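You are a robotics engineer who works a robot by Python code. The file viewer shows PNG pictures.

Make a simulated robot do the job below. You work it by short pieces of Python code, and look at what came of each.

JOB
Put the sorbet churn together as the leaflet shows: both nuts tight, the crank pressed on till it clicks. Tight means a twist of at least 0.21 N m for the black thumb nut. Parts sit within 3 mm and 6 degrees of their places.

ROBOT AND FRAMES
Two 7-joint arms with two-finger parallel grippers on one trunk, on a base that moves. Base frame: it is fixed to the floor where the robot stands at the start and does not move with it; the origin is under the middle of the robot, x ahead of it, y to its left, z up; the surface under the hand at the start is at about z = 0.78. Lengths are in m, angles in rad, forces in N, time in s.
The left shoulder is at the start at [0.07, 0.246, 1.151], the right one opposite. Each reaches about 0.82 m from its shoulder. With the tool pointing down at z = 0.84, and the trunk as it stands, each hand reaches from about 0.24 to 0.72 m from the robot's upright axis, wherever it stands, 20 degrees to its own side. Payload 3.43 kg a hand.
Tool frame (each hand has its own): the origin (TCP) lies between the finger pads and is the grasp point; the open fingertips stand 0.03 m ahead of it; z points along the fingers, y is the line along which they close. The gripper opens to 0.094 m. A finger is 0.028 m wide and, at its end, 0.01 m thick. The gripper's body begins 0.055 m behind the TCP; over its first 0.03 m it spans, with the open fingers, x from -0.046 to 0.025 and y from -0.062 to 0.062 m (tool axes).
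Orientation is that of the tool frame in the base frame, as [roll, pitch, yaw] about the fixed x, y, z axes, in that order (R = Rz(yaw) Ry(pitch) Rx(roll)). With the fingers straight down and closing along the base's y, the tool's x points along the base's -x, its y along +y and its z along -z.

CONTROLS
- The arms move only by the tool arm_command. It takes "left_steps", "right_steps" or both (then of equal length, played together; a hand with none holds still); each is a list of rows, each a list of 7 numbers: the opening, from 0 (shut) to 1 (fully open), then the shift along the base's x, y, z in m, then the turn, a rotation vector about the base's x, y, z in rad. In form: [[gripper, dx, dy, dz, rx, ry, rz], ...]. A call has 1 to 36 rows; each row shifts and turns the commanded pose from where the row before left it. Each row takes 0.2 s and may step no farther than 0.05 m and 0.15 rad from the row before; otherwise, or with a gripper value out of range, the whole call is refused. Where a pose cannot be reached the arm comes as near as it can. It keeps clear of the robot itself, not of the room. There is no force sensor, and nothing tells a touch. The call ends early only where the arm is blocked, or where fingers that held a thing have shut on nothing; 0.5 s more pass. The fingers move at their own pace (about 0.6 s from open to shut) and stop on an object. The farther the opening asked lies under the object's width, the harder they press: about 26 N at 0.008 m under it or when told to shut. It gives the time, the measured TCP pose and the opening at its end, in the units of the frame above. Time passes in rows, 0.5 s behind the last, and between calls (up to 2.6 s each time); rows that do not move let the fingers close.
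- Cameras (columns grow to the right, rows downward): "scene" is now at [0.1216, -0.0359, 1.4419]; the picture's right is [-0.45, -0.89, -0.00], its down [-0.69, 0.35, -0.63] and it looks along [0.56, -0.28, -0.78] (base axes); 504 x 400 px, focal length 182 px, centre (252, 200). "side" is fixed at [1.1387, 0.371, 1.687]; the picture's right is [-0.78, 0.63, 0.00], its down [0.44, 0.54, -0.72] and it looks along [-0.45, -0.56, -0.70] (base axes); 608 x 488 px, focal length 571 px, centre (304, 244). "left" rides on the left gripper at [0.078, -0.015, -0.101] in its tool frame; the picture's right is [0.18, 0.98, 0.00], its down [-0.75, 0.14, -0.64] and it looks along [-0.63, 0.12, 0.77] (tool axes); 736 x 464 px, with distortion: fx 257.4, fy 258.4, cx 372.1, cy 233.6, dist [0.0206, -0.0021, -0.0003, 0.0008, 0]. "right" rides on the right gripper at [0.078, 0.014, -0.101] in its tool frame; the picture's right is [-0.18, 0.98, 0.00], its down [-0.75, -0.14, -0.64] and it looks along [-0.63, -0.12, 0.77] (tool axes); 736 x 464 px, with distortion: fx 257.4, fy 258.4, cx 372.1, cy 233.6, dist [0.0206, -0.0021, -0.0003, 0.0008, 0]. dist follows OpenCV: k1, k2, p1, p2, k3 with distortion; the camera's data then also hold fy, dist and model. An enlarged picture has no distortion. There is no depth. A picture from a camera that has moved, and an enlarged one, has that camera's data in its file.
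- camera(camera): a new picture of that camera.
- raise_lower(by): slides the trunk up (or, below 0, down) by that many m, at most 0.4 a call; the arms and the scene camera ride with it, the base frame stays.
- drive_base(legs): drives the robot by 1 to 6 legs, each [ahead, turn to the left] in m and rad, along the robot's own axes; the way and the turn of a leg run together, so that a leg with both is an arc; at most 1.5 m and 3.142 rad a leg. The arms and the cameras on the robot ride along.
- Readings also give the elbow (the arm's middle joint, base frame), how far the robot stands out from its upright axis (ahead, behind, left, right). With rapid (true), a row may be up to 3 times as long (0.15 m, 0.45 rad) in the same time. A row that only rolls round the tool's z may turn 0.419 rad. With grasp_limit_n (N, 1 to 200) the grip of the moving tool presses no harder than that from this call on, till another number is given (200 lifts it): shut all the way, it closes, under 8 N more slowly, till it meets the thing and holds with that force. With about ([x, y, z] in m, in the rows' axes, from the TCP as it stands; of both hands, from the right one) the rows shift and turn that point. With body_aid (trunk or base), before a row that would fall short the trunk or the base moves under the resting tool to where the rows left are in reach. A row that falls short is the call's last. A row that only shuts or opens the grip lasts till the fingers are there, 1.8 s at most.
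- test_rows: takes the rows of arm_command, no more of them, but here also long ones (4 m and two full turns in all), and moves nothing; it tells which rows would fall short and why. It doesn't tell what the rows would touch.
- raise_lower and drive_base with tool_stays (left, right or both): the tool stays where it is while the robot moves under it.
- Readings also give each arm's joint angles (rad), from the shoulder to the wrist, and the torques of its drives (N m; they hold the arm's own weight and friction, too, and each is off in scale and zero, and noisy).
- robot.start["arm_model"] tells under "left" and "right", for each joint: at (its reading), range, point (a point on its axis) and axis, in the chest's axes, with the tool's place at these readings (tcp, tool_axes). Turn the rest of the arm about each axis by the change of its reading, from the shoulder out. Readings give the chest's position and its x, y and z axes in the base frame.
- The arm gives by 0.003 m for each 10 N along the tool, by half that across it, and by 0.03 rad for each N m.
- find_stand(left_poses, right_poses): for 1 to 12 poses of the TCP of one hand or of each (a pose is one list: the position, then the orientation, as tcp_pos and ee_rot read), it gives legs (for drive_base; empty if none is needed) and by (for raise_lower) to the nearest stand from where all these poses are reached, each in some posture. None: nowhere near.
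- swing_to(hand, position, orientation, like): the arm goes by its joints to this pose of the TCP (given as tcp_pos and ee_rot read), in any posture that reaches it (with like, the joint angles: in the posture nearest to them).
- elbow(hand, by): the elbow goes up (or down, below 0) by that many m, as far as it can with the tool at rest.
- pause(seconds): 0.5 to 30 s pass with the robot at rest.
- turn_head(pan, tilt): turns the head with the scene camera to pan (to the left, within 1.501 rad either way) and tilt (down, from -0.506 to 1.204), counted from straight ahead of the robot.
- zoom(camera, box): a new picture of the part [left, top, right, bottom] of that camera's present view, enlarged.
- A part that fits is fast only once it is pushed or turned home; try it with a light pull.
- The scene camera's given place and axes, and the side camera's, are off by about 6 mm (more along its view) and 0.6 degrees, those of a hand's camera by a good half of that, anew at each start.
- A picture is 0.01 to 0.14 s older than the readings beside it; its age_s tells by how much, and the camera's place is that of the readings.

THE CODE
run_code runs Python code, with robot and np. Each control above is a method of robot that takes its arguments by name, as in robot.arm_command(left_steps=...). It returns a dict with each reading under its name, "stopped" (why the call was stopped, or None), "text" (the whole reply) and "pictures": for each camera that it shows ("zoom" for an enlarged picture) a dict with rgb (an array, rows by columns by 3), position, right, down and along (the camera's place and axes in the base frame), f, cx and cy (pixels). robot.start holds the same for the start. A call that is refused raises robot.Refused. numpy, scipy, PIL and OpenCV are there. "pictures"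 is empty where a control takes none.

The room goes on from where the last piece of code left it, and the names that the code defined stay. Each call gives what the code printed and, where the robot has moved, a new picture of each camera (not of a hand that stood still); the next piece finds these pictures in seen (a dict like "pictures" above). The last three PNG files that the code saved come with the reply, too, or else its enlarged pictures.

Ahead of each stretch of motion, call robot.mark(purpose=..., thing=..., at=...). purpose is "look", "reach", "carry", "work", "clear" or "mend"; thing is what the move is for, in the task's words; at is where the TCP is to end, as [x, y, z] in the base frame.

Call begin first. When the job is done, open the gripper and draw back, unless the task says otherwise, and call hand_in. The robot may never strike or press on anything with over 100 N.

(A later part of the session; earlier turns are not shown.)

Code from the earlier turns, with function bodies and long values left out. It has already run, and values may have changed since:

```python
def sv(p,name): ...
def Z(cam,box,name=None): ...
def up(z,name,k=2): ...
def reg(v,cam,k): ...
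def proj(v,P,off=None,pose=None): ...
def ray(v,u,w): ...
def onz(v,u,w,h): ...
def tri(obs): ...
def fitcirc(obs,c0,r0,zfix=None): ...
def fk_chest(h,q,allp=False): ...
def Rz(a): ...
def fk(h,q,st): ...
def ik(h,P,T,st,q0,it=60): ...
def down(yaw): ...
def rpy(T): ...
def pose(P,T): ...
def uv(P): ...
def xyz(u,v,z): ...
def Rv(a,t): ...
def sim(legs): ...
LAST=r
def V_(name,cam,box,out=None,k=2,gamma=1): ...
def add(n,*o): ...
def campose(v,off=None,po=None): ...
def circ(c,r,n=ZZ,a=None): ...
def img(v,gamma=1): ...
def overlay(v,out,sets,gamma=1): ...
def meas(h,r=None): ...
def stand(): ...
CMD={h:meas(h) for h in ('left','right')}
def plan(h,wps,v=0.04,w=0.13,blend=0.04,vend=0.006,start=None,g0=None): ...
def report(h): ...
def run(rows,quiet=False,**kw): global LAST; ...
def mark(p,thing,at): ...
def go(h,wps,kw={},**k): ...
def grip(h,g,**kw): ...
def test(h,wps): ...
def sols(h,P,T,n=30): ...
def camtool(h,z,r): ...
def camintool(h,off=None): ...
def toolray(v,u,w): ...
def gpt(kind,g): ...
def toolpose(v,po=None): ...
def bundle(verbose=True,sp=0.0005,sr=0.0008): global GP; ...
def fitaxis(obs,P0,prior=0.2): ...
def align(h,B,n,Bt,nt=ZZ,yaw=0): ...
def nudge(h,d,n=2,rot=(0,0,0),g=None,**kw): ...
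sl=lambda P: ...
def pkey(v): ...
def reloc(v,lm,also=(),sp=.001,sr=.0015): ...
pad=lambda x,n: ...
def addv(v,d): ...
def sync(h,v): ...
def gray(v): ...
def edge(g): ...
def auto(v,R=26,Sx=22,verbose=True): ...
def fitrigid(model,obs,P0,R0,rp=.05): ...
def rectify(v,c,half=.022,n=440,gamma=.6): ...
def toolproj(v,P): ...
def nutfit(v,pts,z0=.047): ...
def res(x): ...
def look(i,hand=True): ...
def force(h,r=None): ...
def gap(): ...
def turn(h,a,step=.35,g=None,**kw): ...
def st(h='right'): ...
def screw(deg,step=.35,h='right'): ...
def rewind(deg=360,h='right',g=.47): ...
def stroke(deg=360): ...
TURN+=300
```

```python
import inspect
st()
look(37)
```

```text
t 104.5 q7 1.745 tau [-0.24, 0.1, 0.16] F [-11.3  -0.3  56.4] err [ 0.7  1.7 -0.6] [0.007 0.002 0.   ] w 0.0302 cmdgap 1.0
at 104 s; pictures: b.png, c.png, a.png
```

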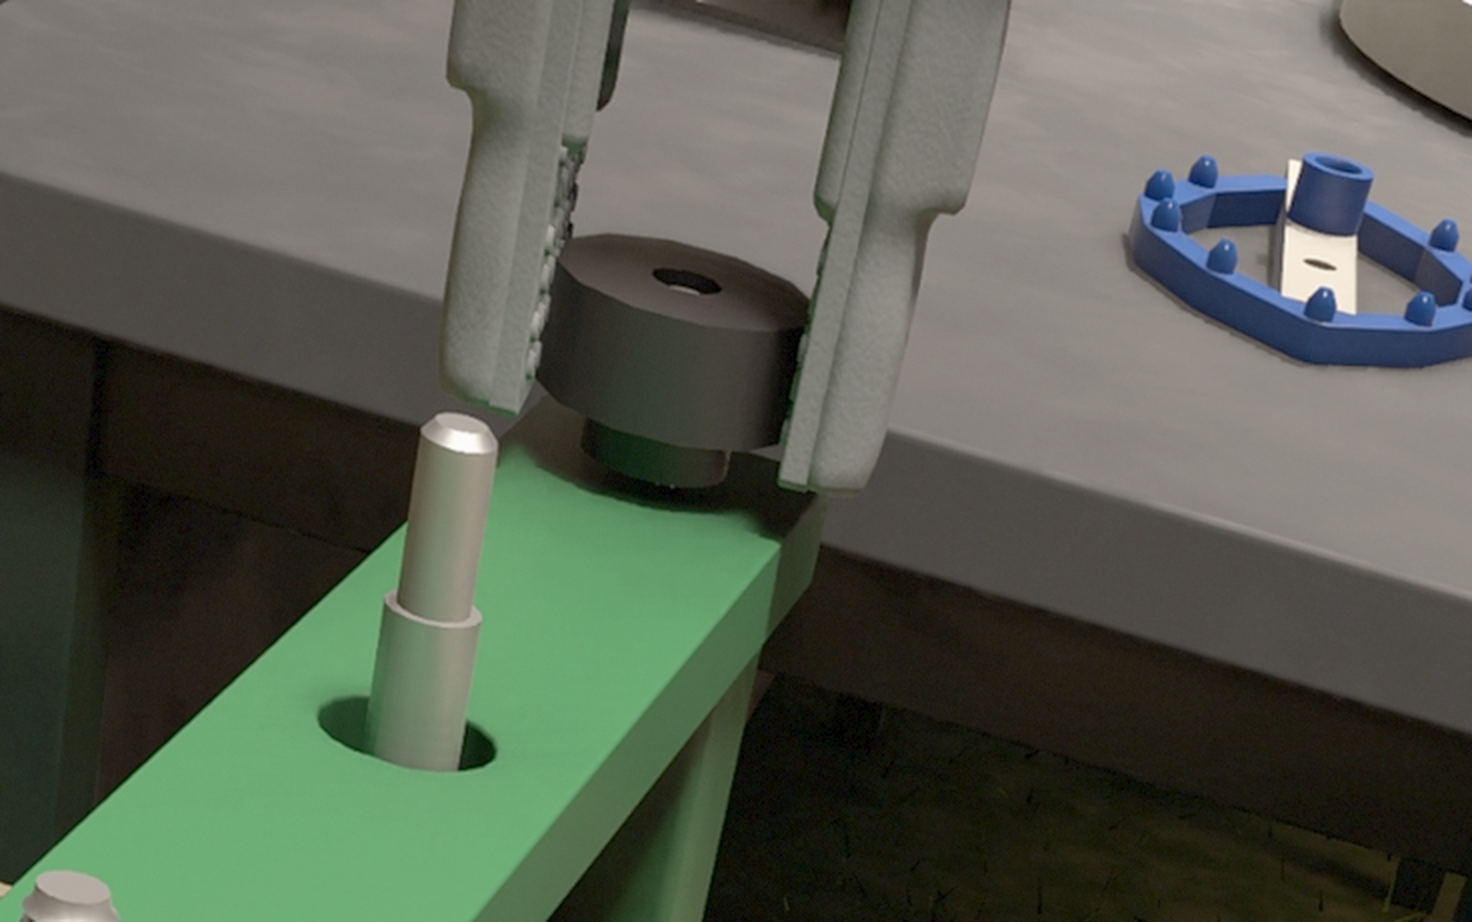

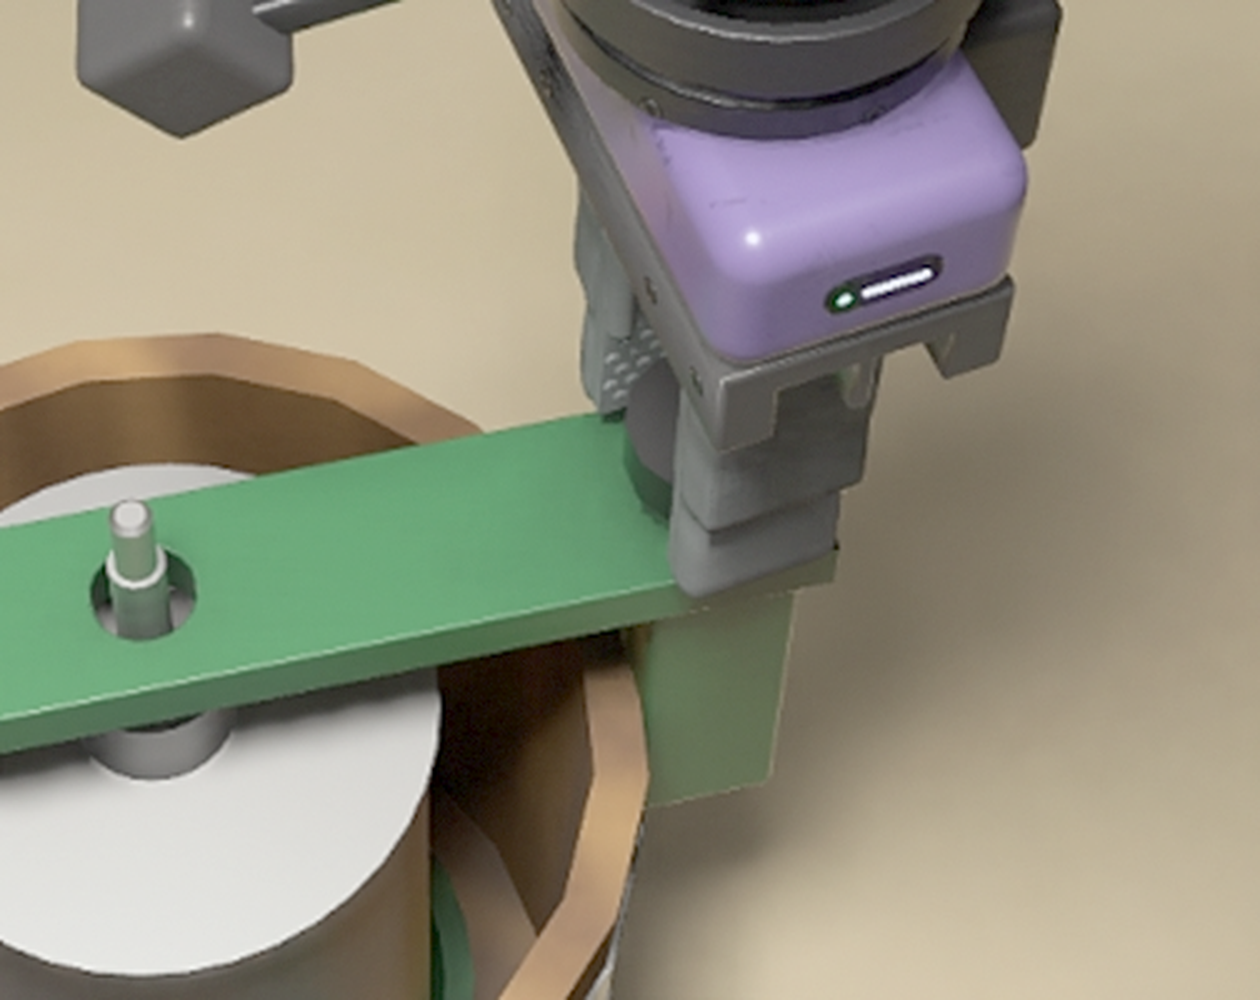

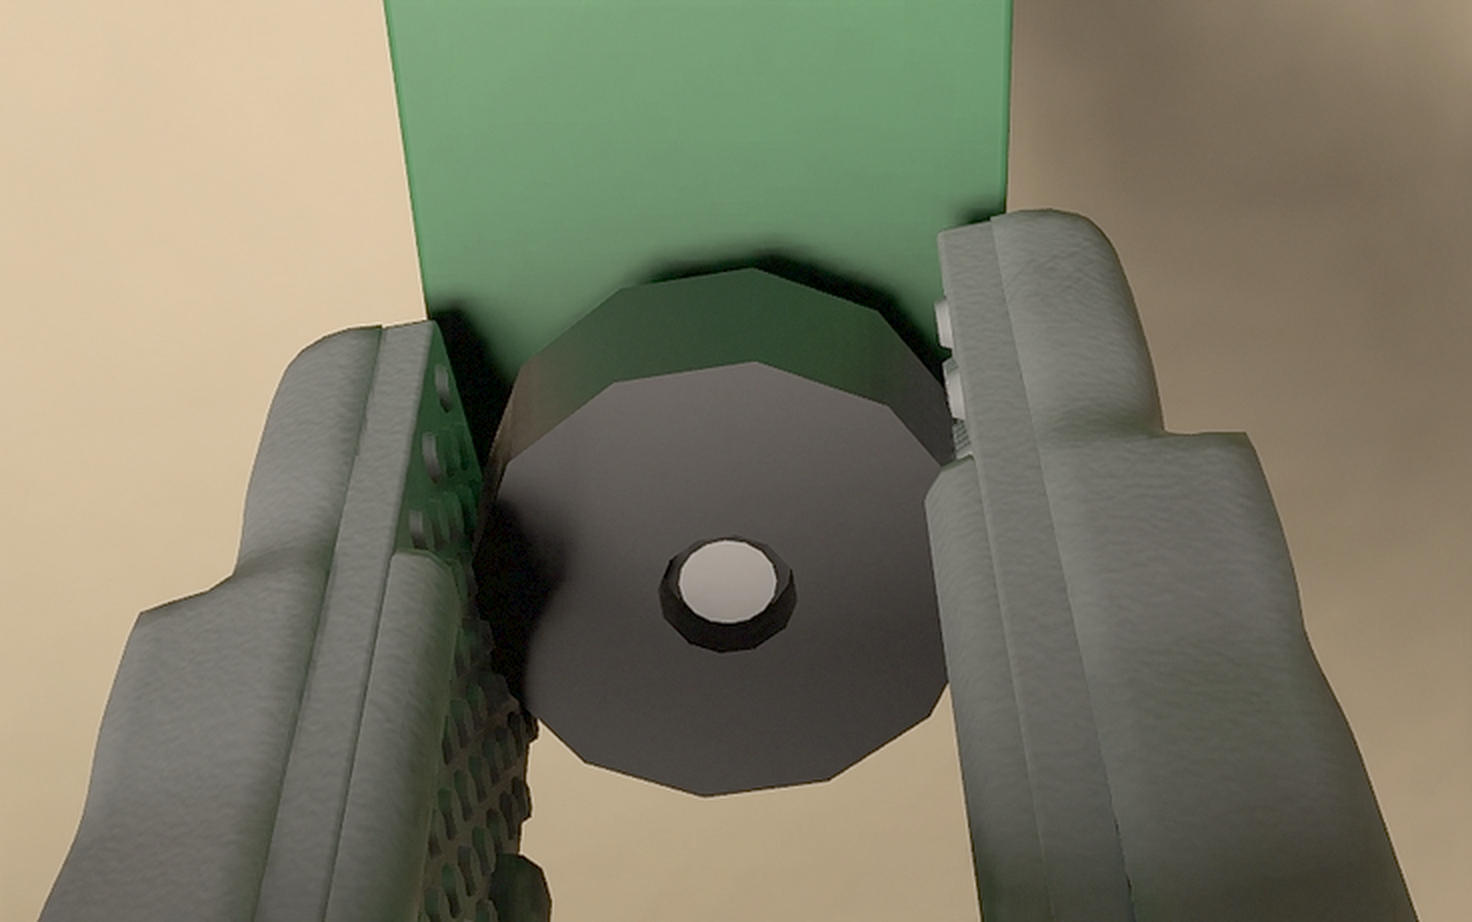

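```python
mark('work','thumb nut',CMD['right'][0]+[0,0,-.001])
print([j['range'] for j in robot.start['arm_model']['right']['joints']] if 'joints' in robot.start['arm_model']['right'] else robot.start['arm_model']['right'].keys())
screw(60); st(); rewind(); stroke(240); TURN=1320; look(38)
```

```text
dict_keys(['at', 'range', 'point', 'axis', 'slides', 'tcp', 'tool_axes'])
t 105.5 q7 2.475 tau [0.02, -0.01, 0.15] F [-14.2   7.   57.1] err [ 0.9  1.2 -0.2] [ 0.004 -0.007  0.002] w 0.0302 cmdgap 0.7
t 113.3 q7 1.108 tau [-0.13, 0.76, 0.16] F [-11.8  -4.9  65. ] err [ 0.6  1.2 -1.7] [-0.     0.009  0.002] w 0.0301 cmdgap -0.1
at 113 s; pictures: scene, right, side, b.png, c.png, a.png
```

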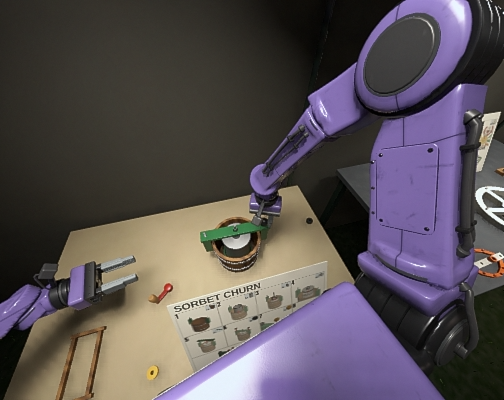

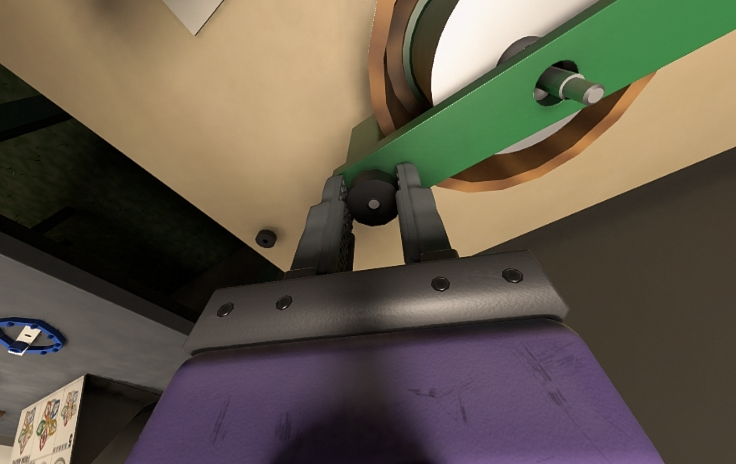

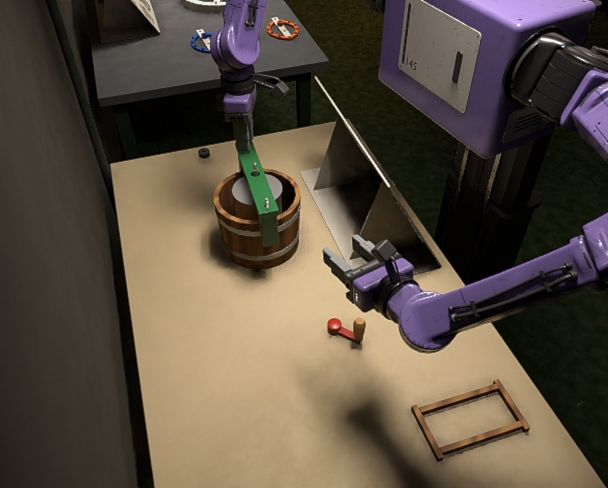

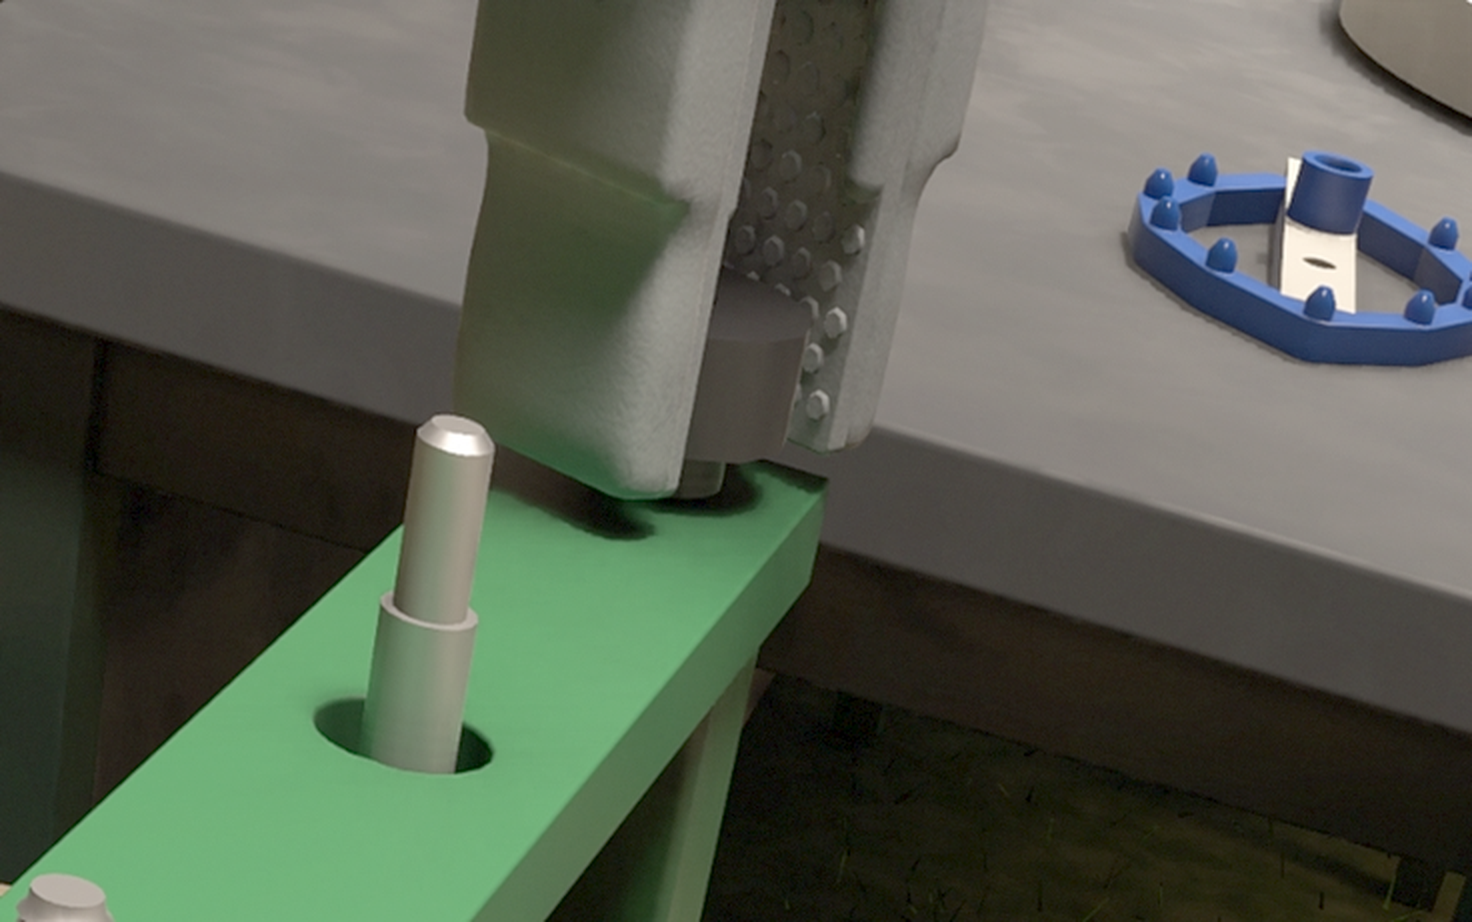

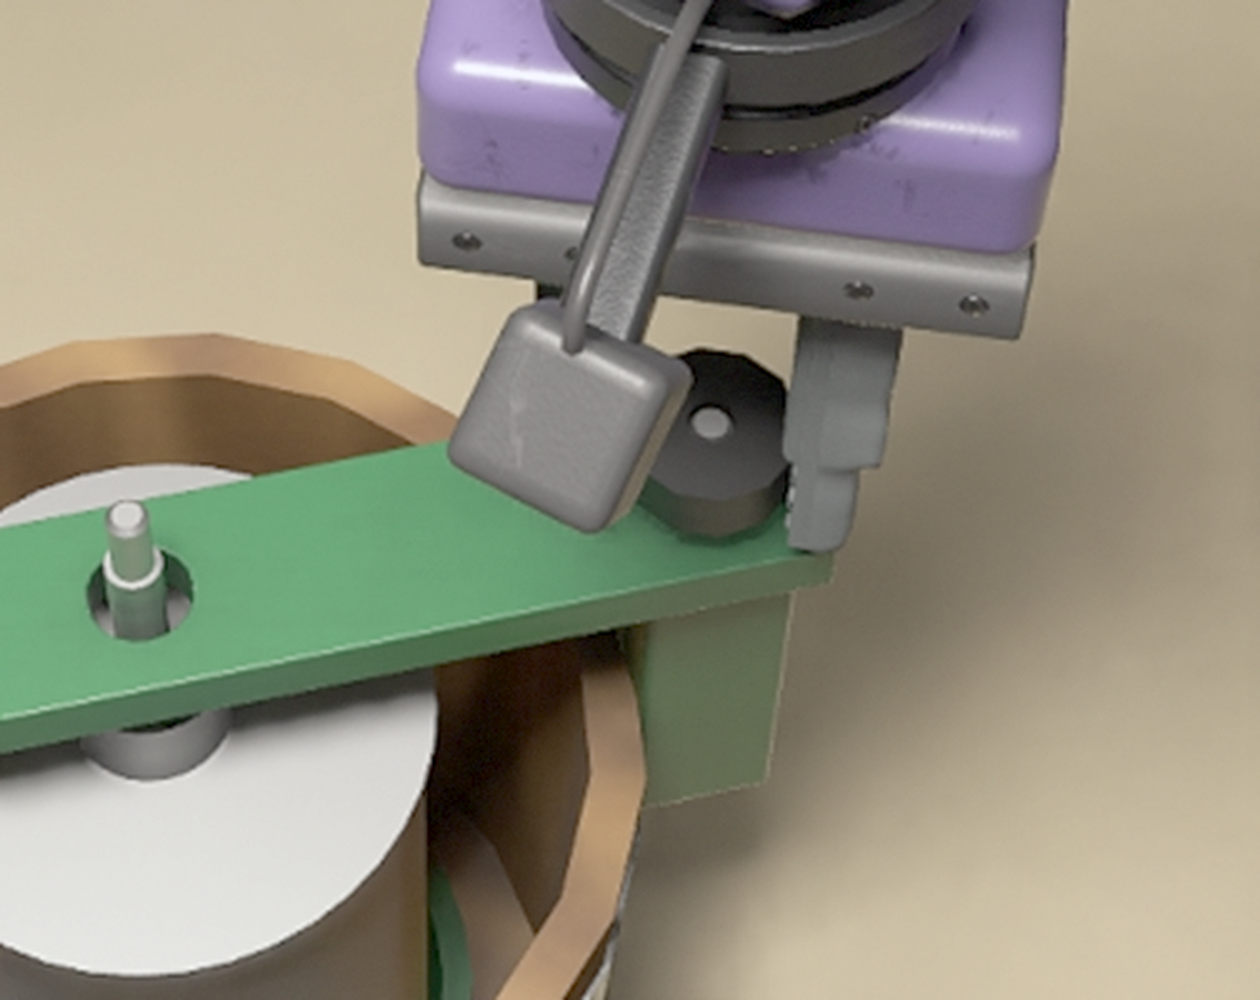

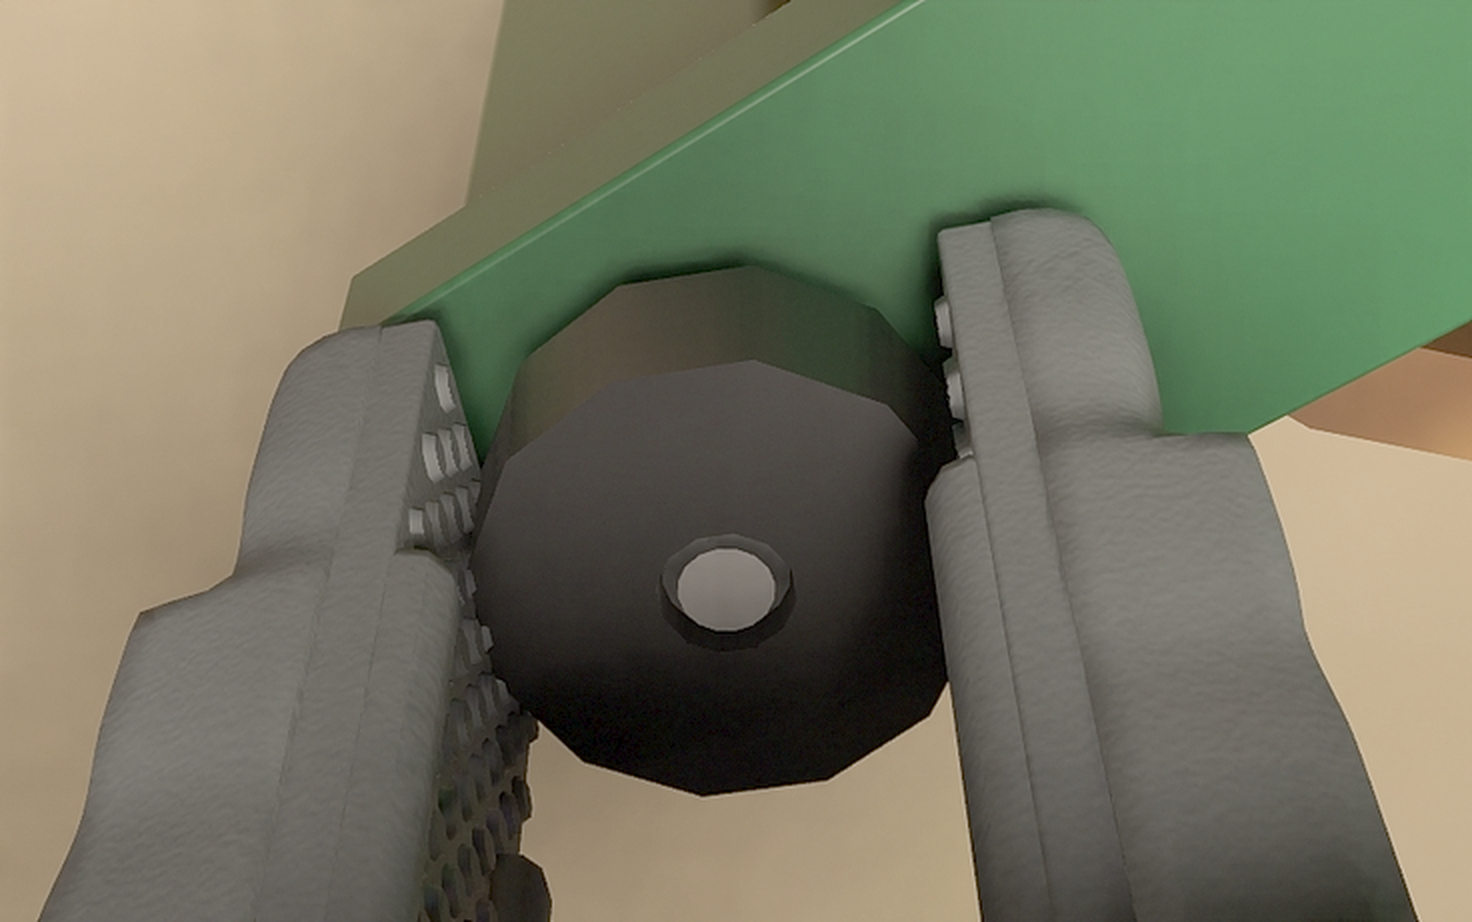

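```python
print(robot.start['arm_model']['right']['range'])
def scr(deg,n=1,**kw):
    global TURN
    a=np.radians(deg); TURN+=deg
    run({'right':[[0,0,0,0,0,0,float(-a/n)]]*n},quiet=True,**kw); print(TURN,end=' '); st(); return LAST['right_joint torques'][6]
for i in range(8):
    t7=scr(15,2,grasp_limit_n=13)
    if t7>.24: break
look(39)
```

```text
[[-1.15192, 2.96706], [-0.40143, 2.56563], [-2.56563, 2.56563], [0.03491, 2.51327], [-2.86234, 2.86234], [-2.86234, 2.86234], [-3.00197, 3.00197]]
1335 t 114.0 q7 1.302 tau [-0.19, 0.36, 0.15] F [-10.4  -4.4  58.8] err [ 0.7  1.4 -1.8] [-0.003  0.005 -0.   ] w 0.0303 cmdgap -0.1
1350 t 114.8 q7 1.456 tau [-0.09, 0.55, 0.15] F [-11.9  -2.2  61.1] err [ 1.   1.4 -1.8] [0.001 0.01  0.002] w 0.0303 cmdgap -0.1
1365 t 115.6 q7 1.609 tau [-0.13, 0.51, 0.15] F [-11.4  -0.9  61.2] err [-0.7 -0.1 -0.6] [0.002 0.009 0.004] w 0.0303 cmdgap -0.1
1380 t 116.6 q7 1.77 tau [0.1, 0.38, 0.17] F [-13.5   2.4  63.9] err [-0.6 -0.2 -0.6] [0.002 0.007 0.   ] w 0.0303 cmdgap -0.1
1395 t 117.5 q7 1.93 tau [0.2, 0.28, 0.17] F [-13.3   4.4  62.3] err [-0.4 -0.3 -0.7] [0.004 0.005 0.005] w 0.0303 cmdgap -0.1
1410 t 118.2 q7 2.096 tau [-0.08, -0.11, 0.14] F [-12.1   3.1  56.8] err [-0.2 -0.5 -0.7] [0.009 0.003 0.007] w 0.0303 cmdgap -0.1
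1425 t 119.3 q7 2.281 tau [0.12, -0.03, 0.17] F [-11.1   6.1  56.7] err [ 0.9  0.1 -1. ] [0.005 0.003 0.003] w 0.0305 cmdgap -0.1
1440 t 120.1 q7 2.487 tau [0.29, 0.06, 0.21] F [-12.6   7.5  59.8] err [ 0.9 -0.1 -1. ] [ 0.006 -0.     0.002] w 0.0306 cmdgap -0.1
at 120 s; pictures: scene, right, side, b.png, c.png, a.png
```

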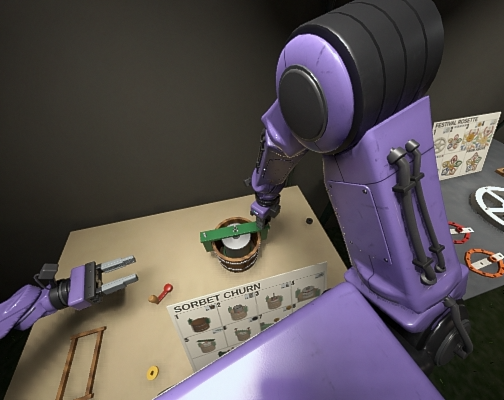

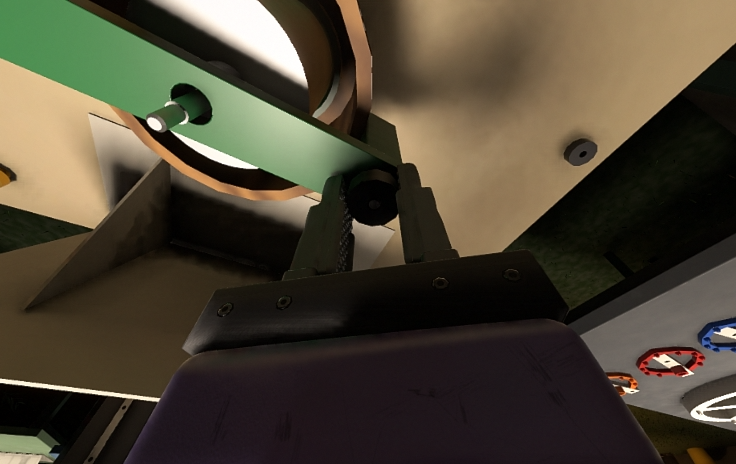

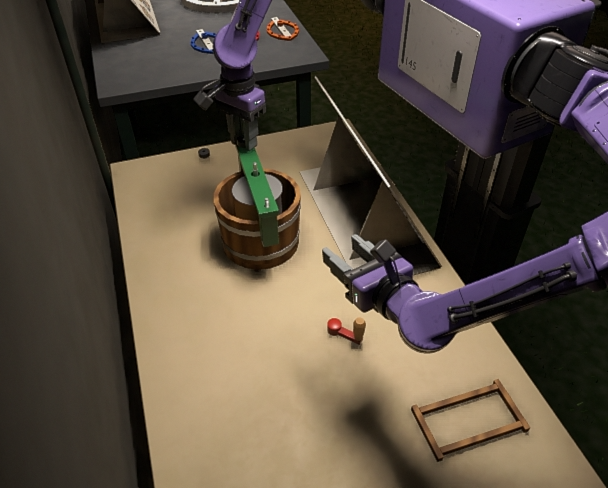

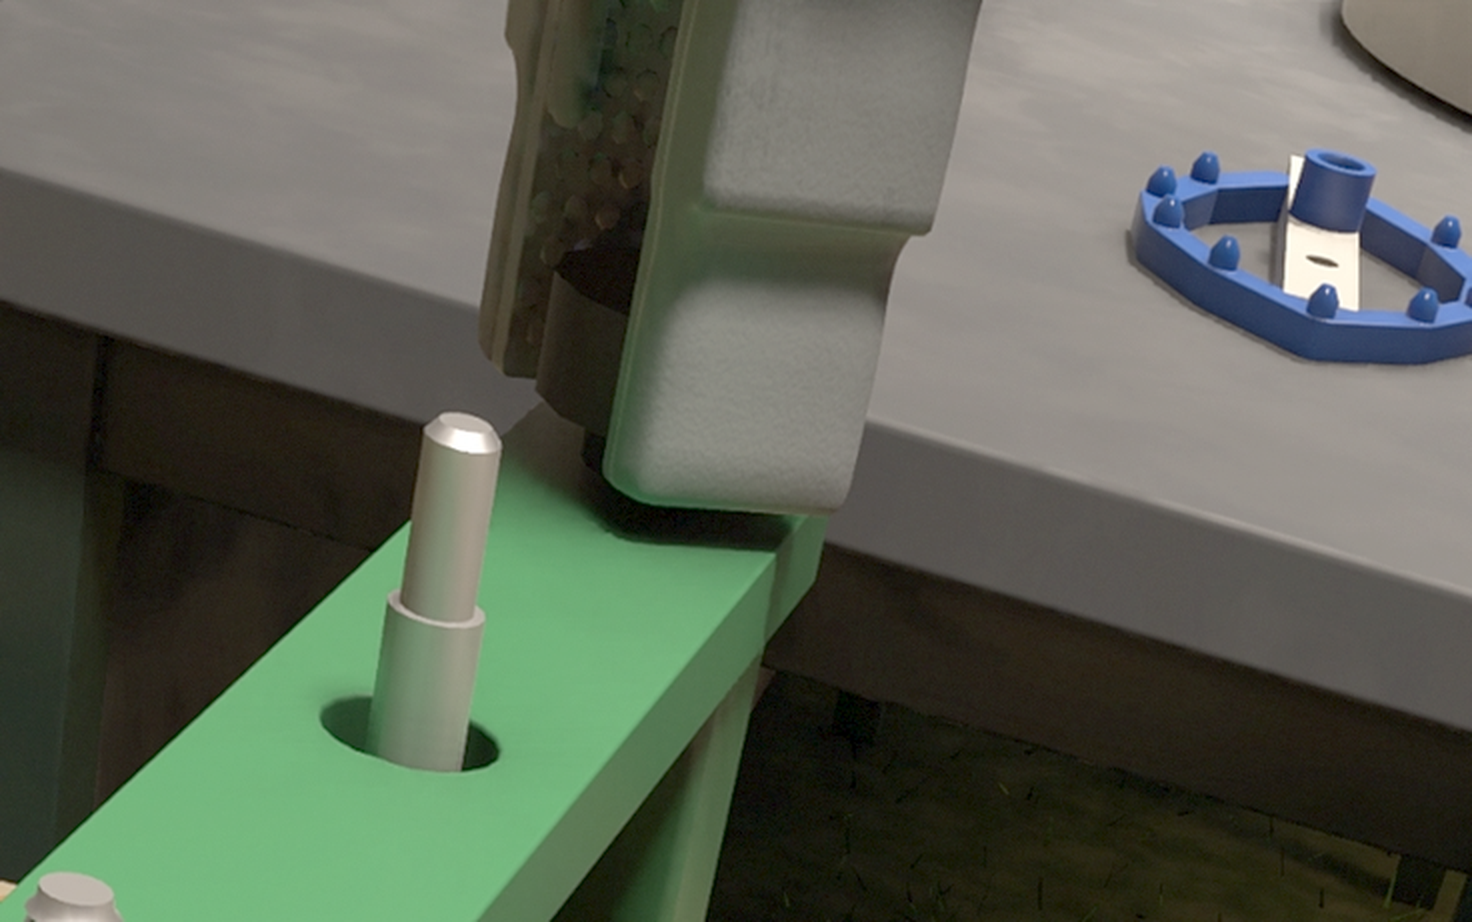

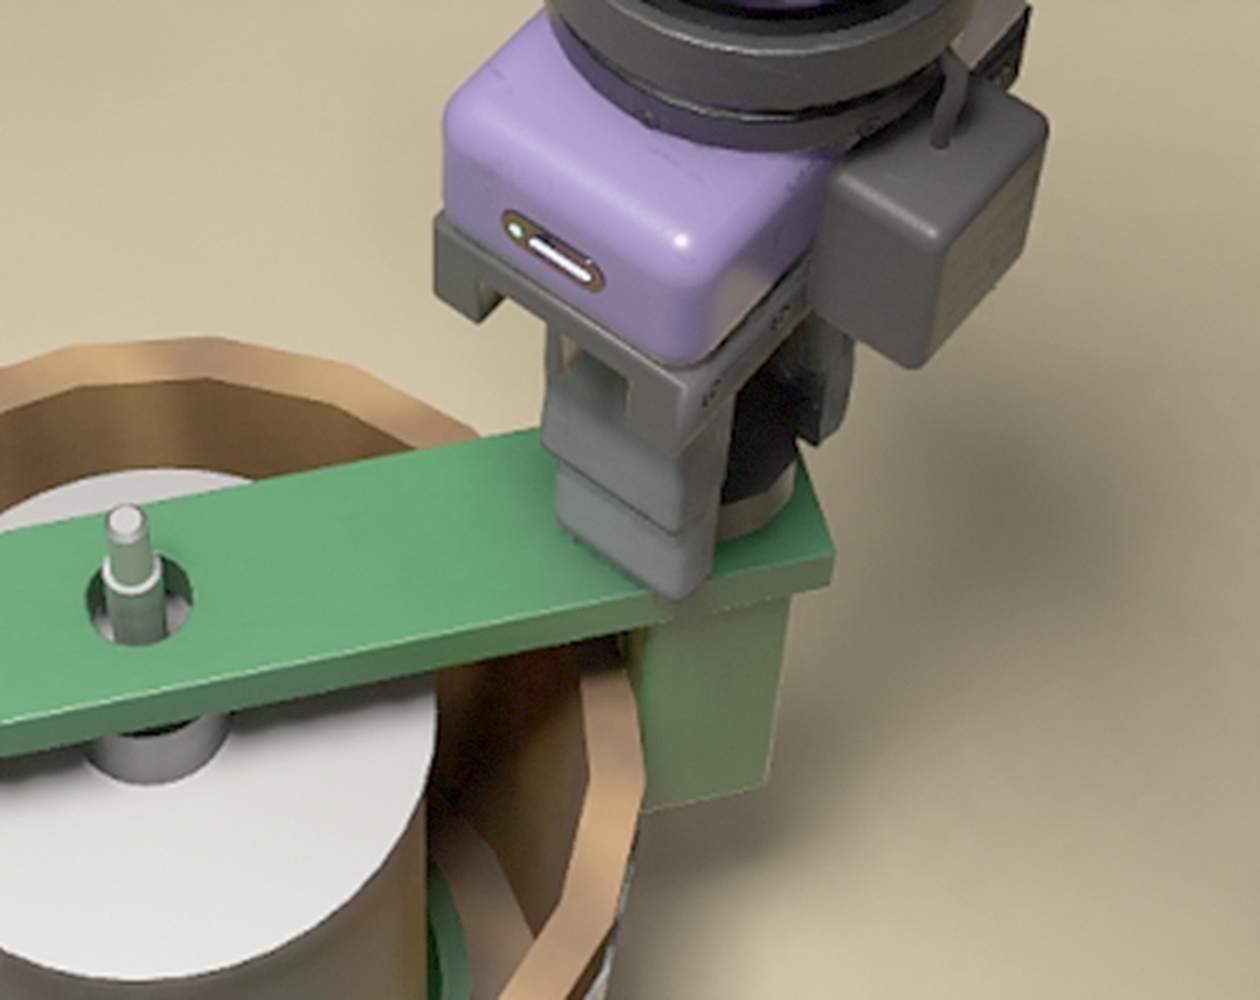

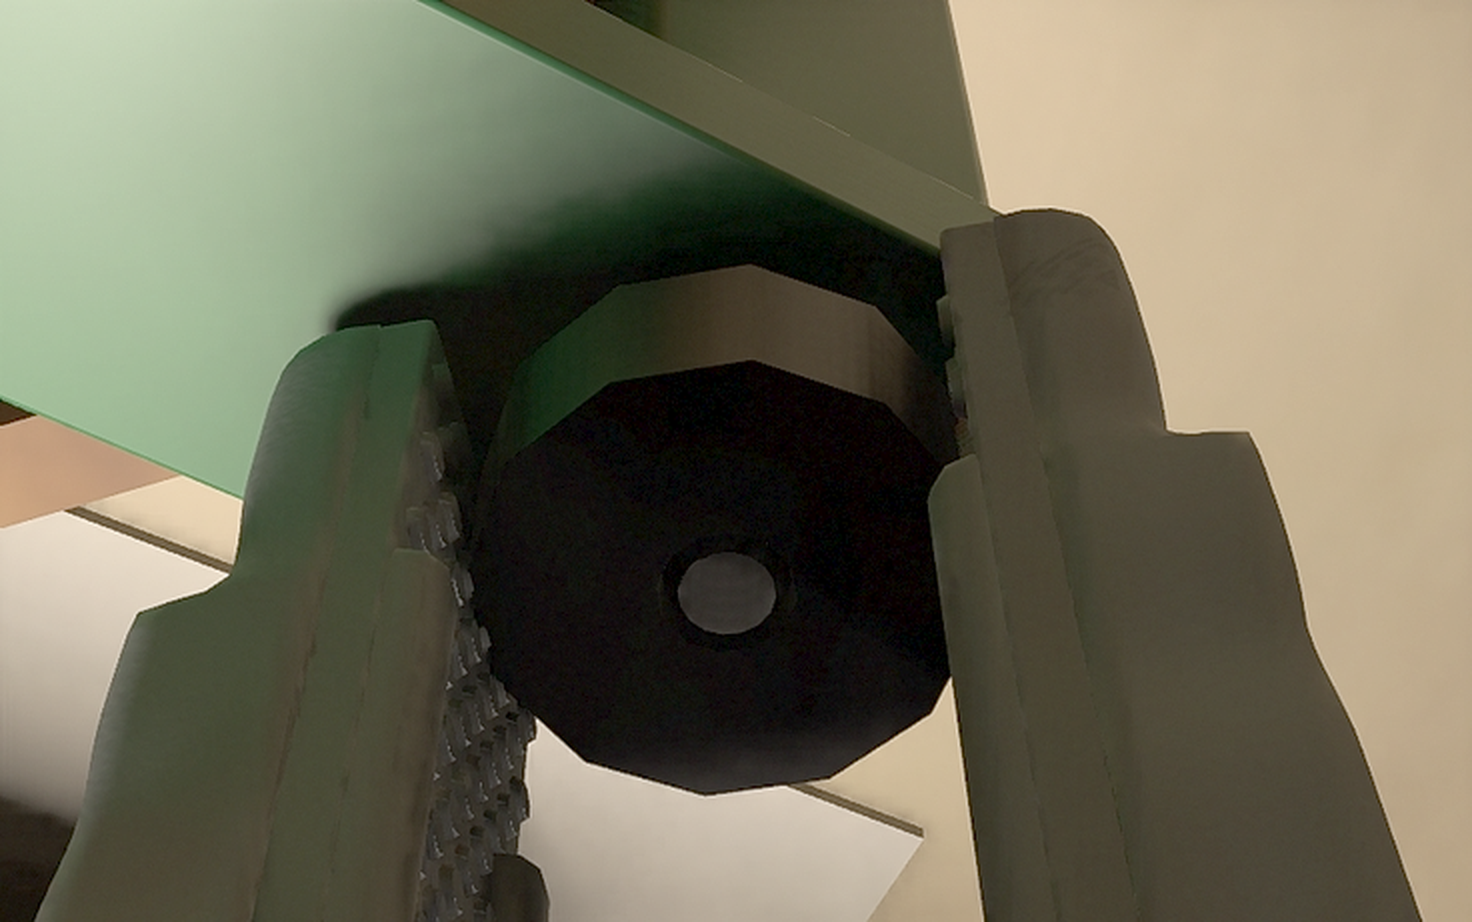

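```python
t=robot.test_rows(right_steps=[[0,0,0,0,0,0,-.0873]]*10)['text']; print(t)
t=robot.test_rows(right_steps=[[0,0,0,0,0,0,-.0873]]*4)['text']
if 'every row' in t:
    for i in range(2):
        t7=scr(10,2,grasp_limit_n=18)
        if t7>.33: break
look(40)
```

```text
right hand would fall short: row 8, 9, 10 (row 8: the arm would meet the robot's body; short by 0.0 m and 0.07 rad; another posture of the arm reaches the last pose; with body_aid the robot looks for a place from which the rows are in reach)
1450 t 120.9 q7 2.608 tau [0.45, -0.15, 0.28] F [-13.    8.7  56.3] err [ 0.9 -0.2 -1.1] [ 0.006 -0.001  0.01 ] w 0.0306 cmdgap -0.1
1460 t 121.8 q7 2.733 tau [0.52, -0.09, 0.37] F [-13.7   9.5  57.2] err [ 0.8 -0.3 -1.1] [ 0.002 -0.004  0.011] w 0.0308 cmdgap -0.1
at 122 s; pictures: scene, right, side, b.png, c.png, a.png
```

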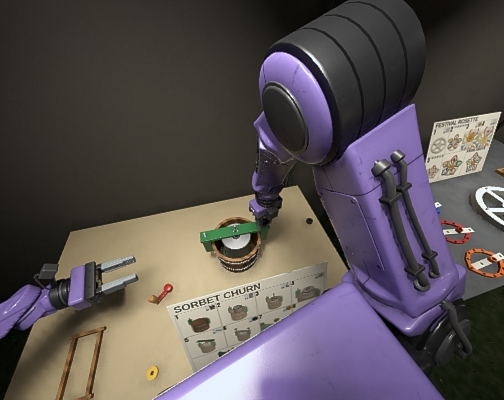

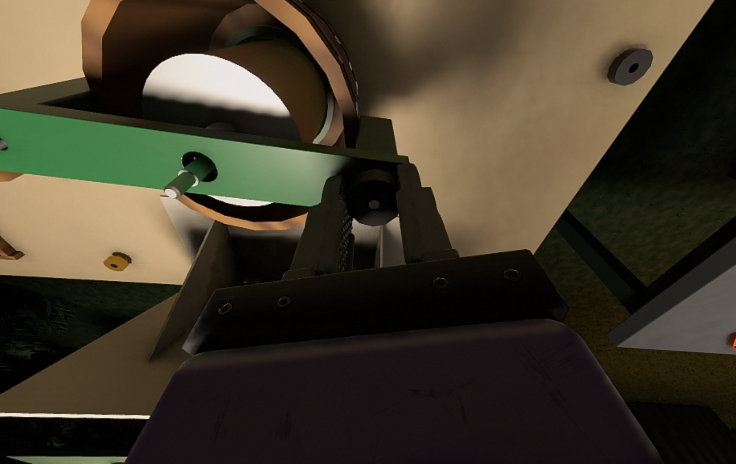

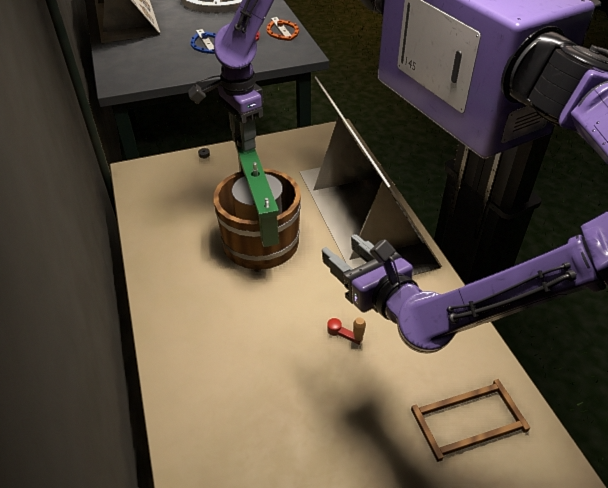

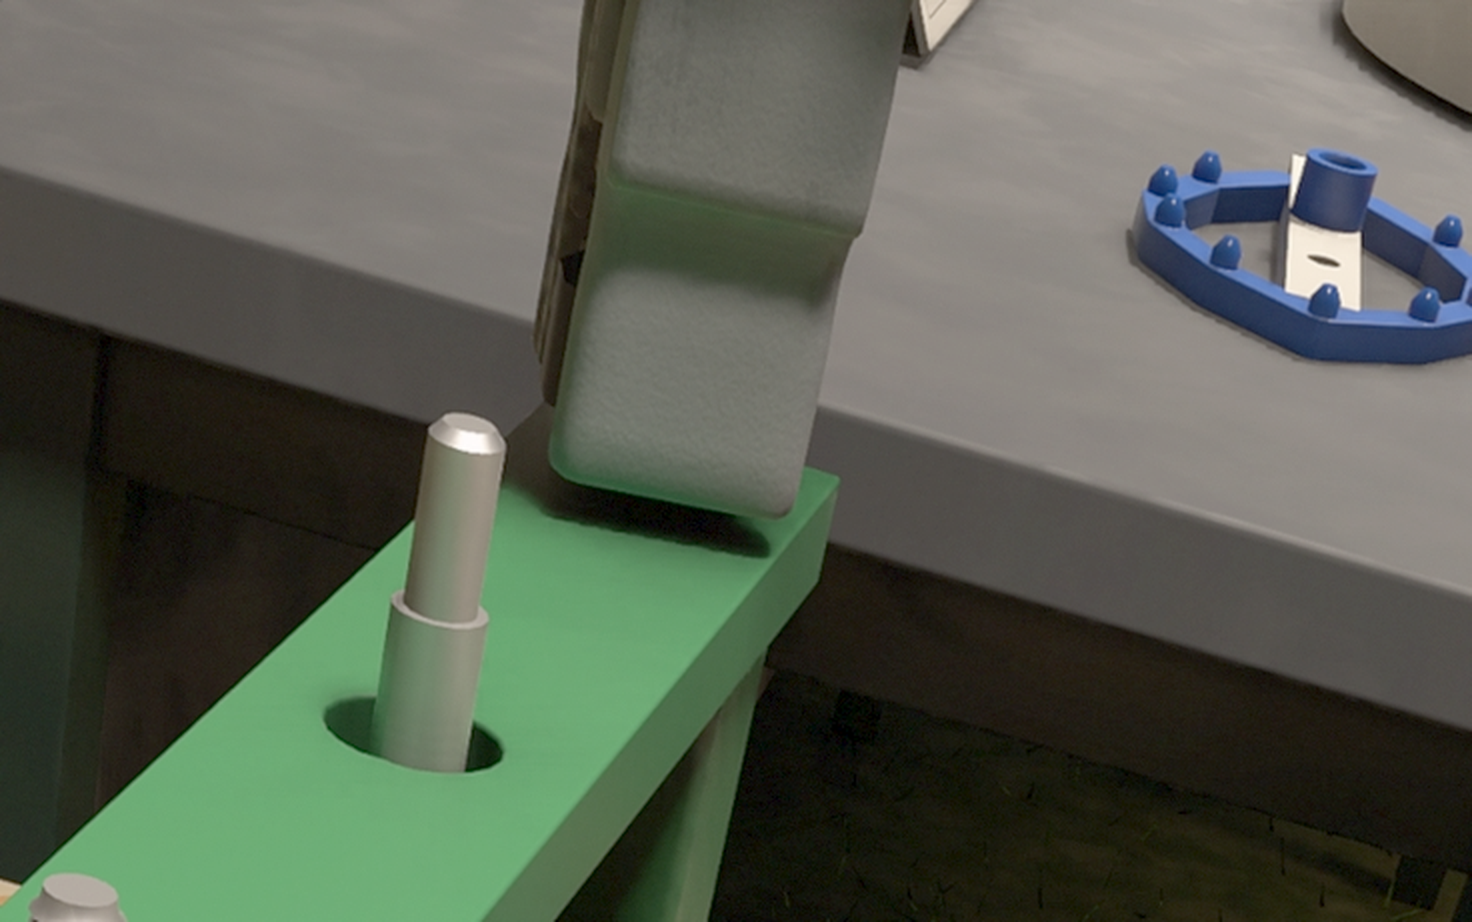

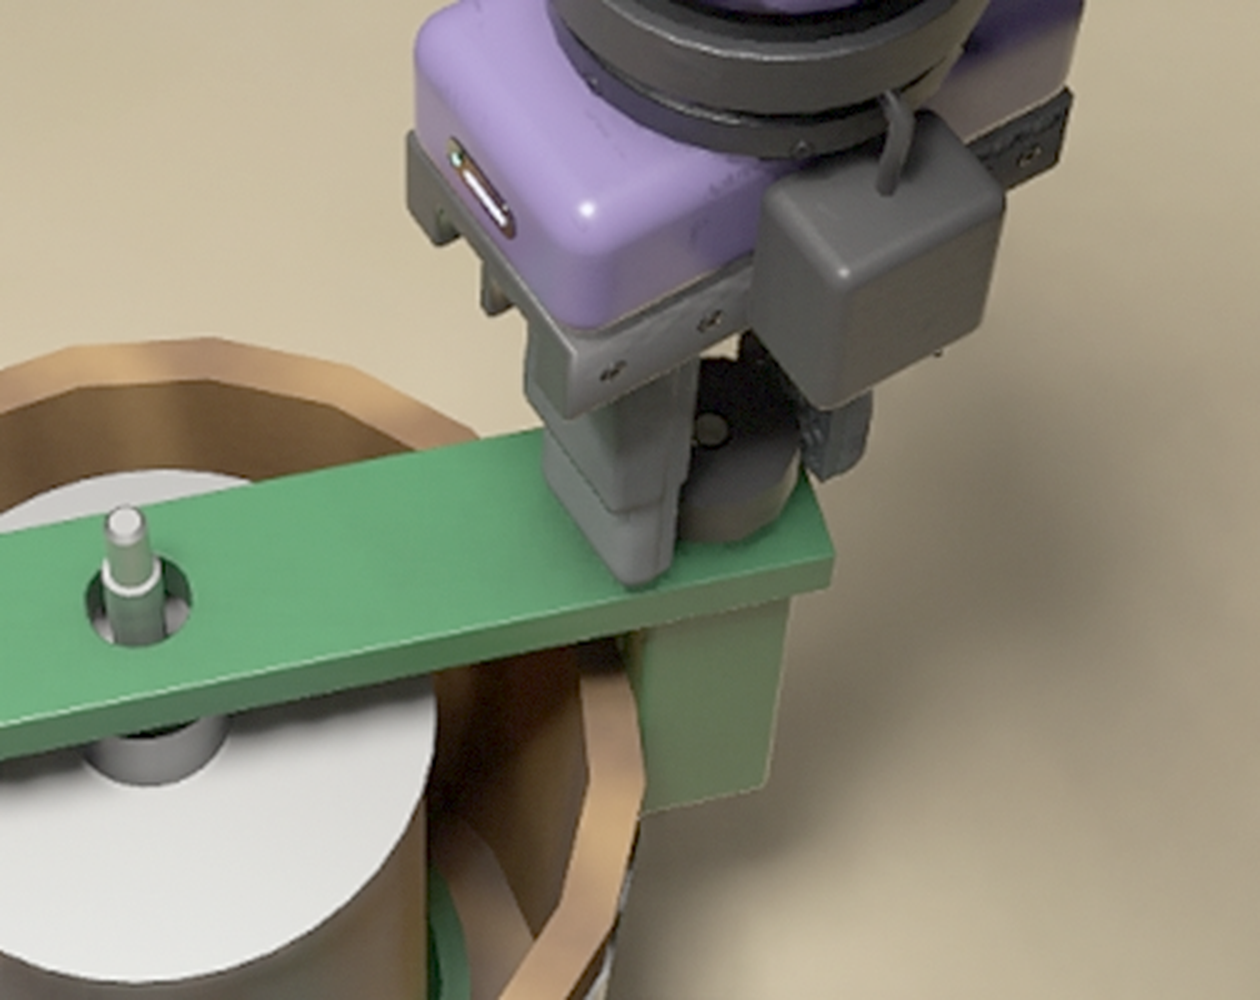

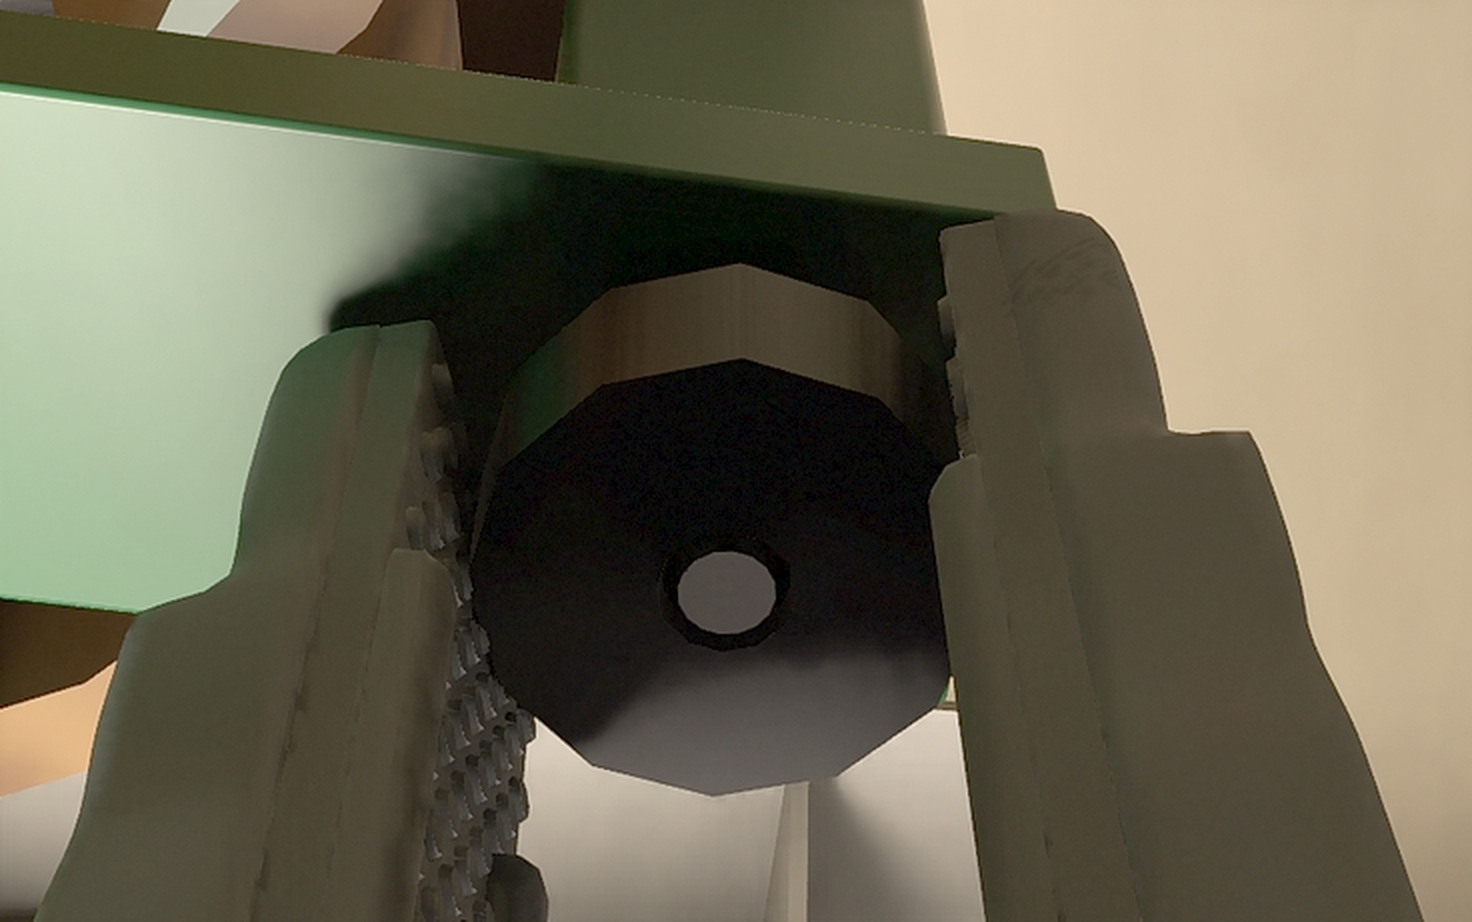

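```python
t=robot.test_rows(right_steps=[[0,0,0,0,0,0,-.0757]]*3)['text']; print(t)
if 'every row' in t:
    scr(13,3,grasp_limit_n=200)
look(41)
for i in range(3):
    r=robot.camera(camera='right'); print({k:r[k] for k in r if 'torque' in k})
```

```text
every row is in reach
1473 t 122.9 q7 2.951 tau [0.81, -0.02, 0.6] F [-12.6   9.1  53.1] err [ 0.6 -0.4 -1.1] [ 0.003 -0.002  0.017] w 0.0303 cmdgap -0.1
{}
{}
{}
at 123 s; pictures: scene, right, side, b.png, c.png, a.png
```

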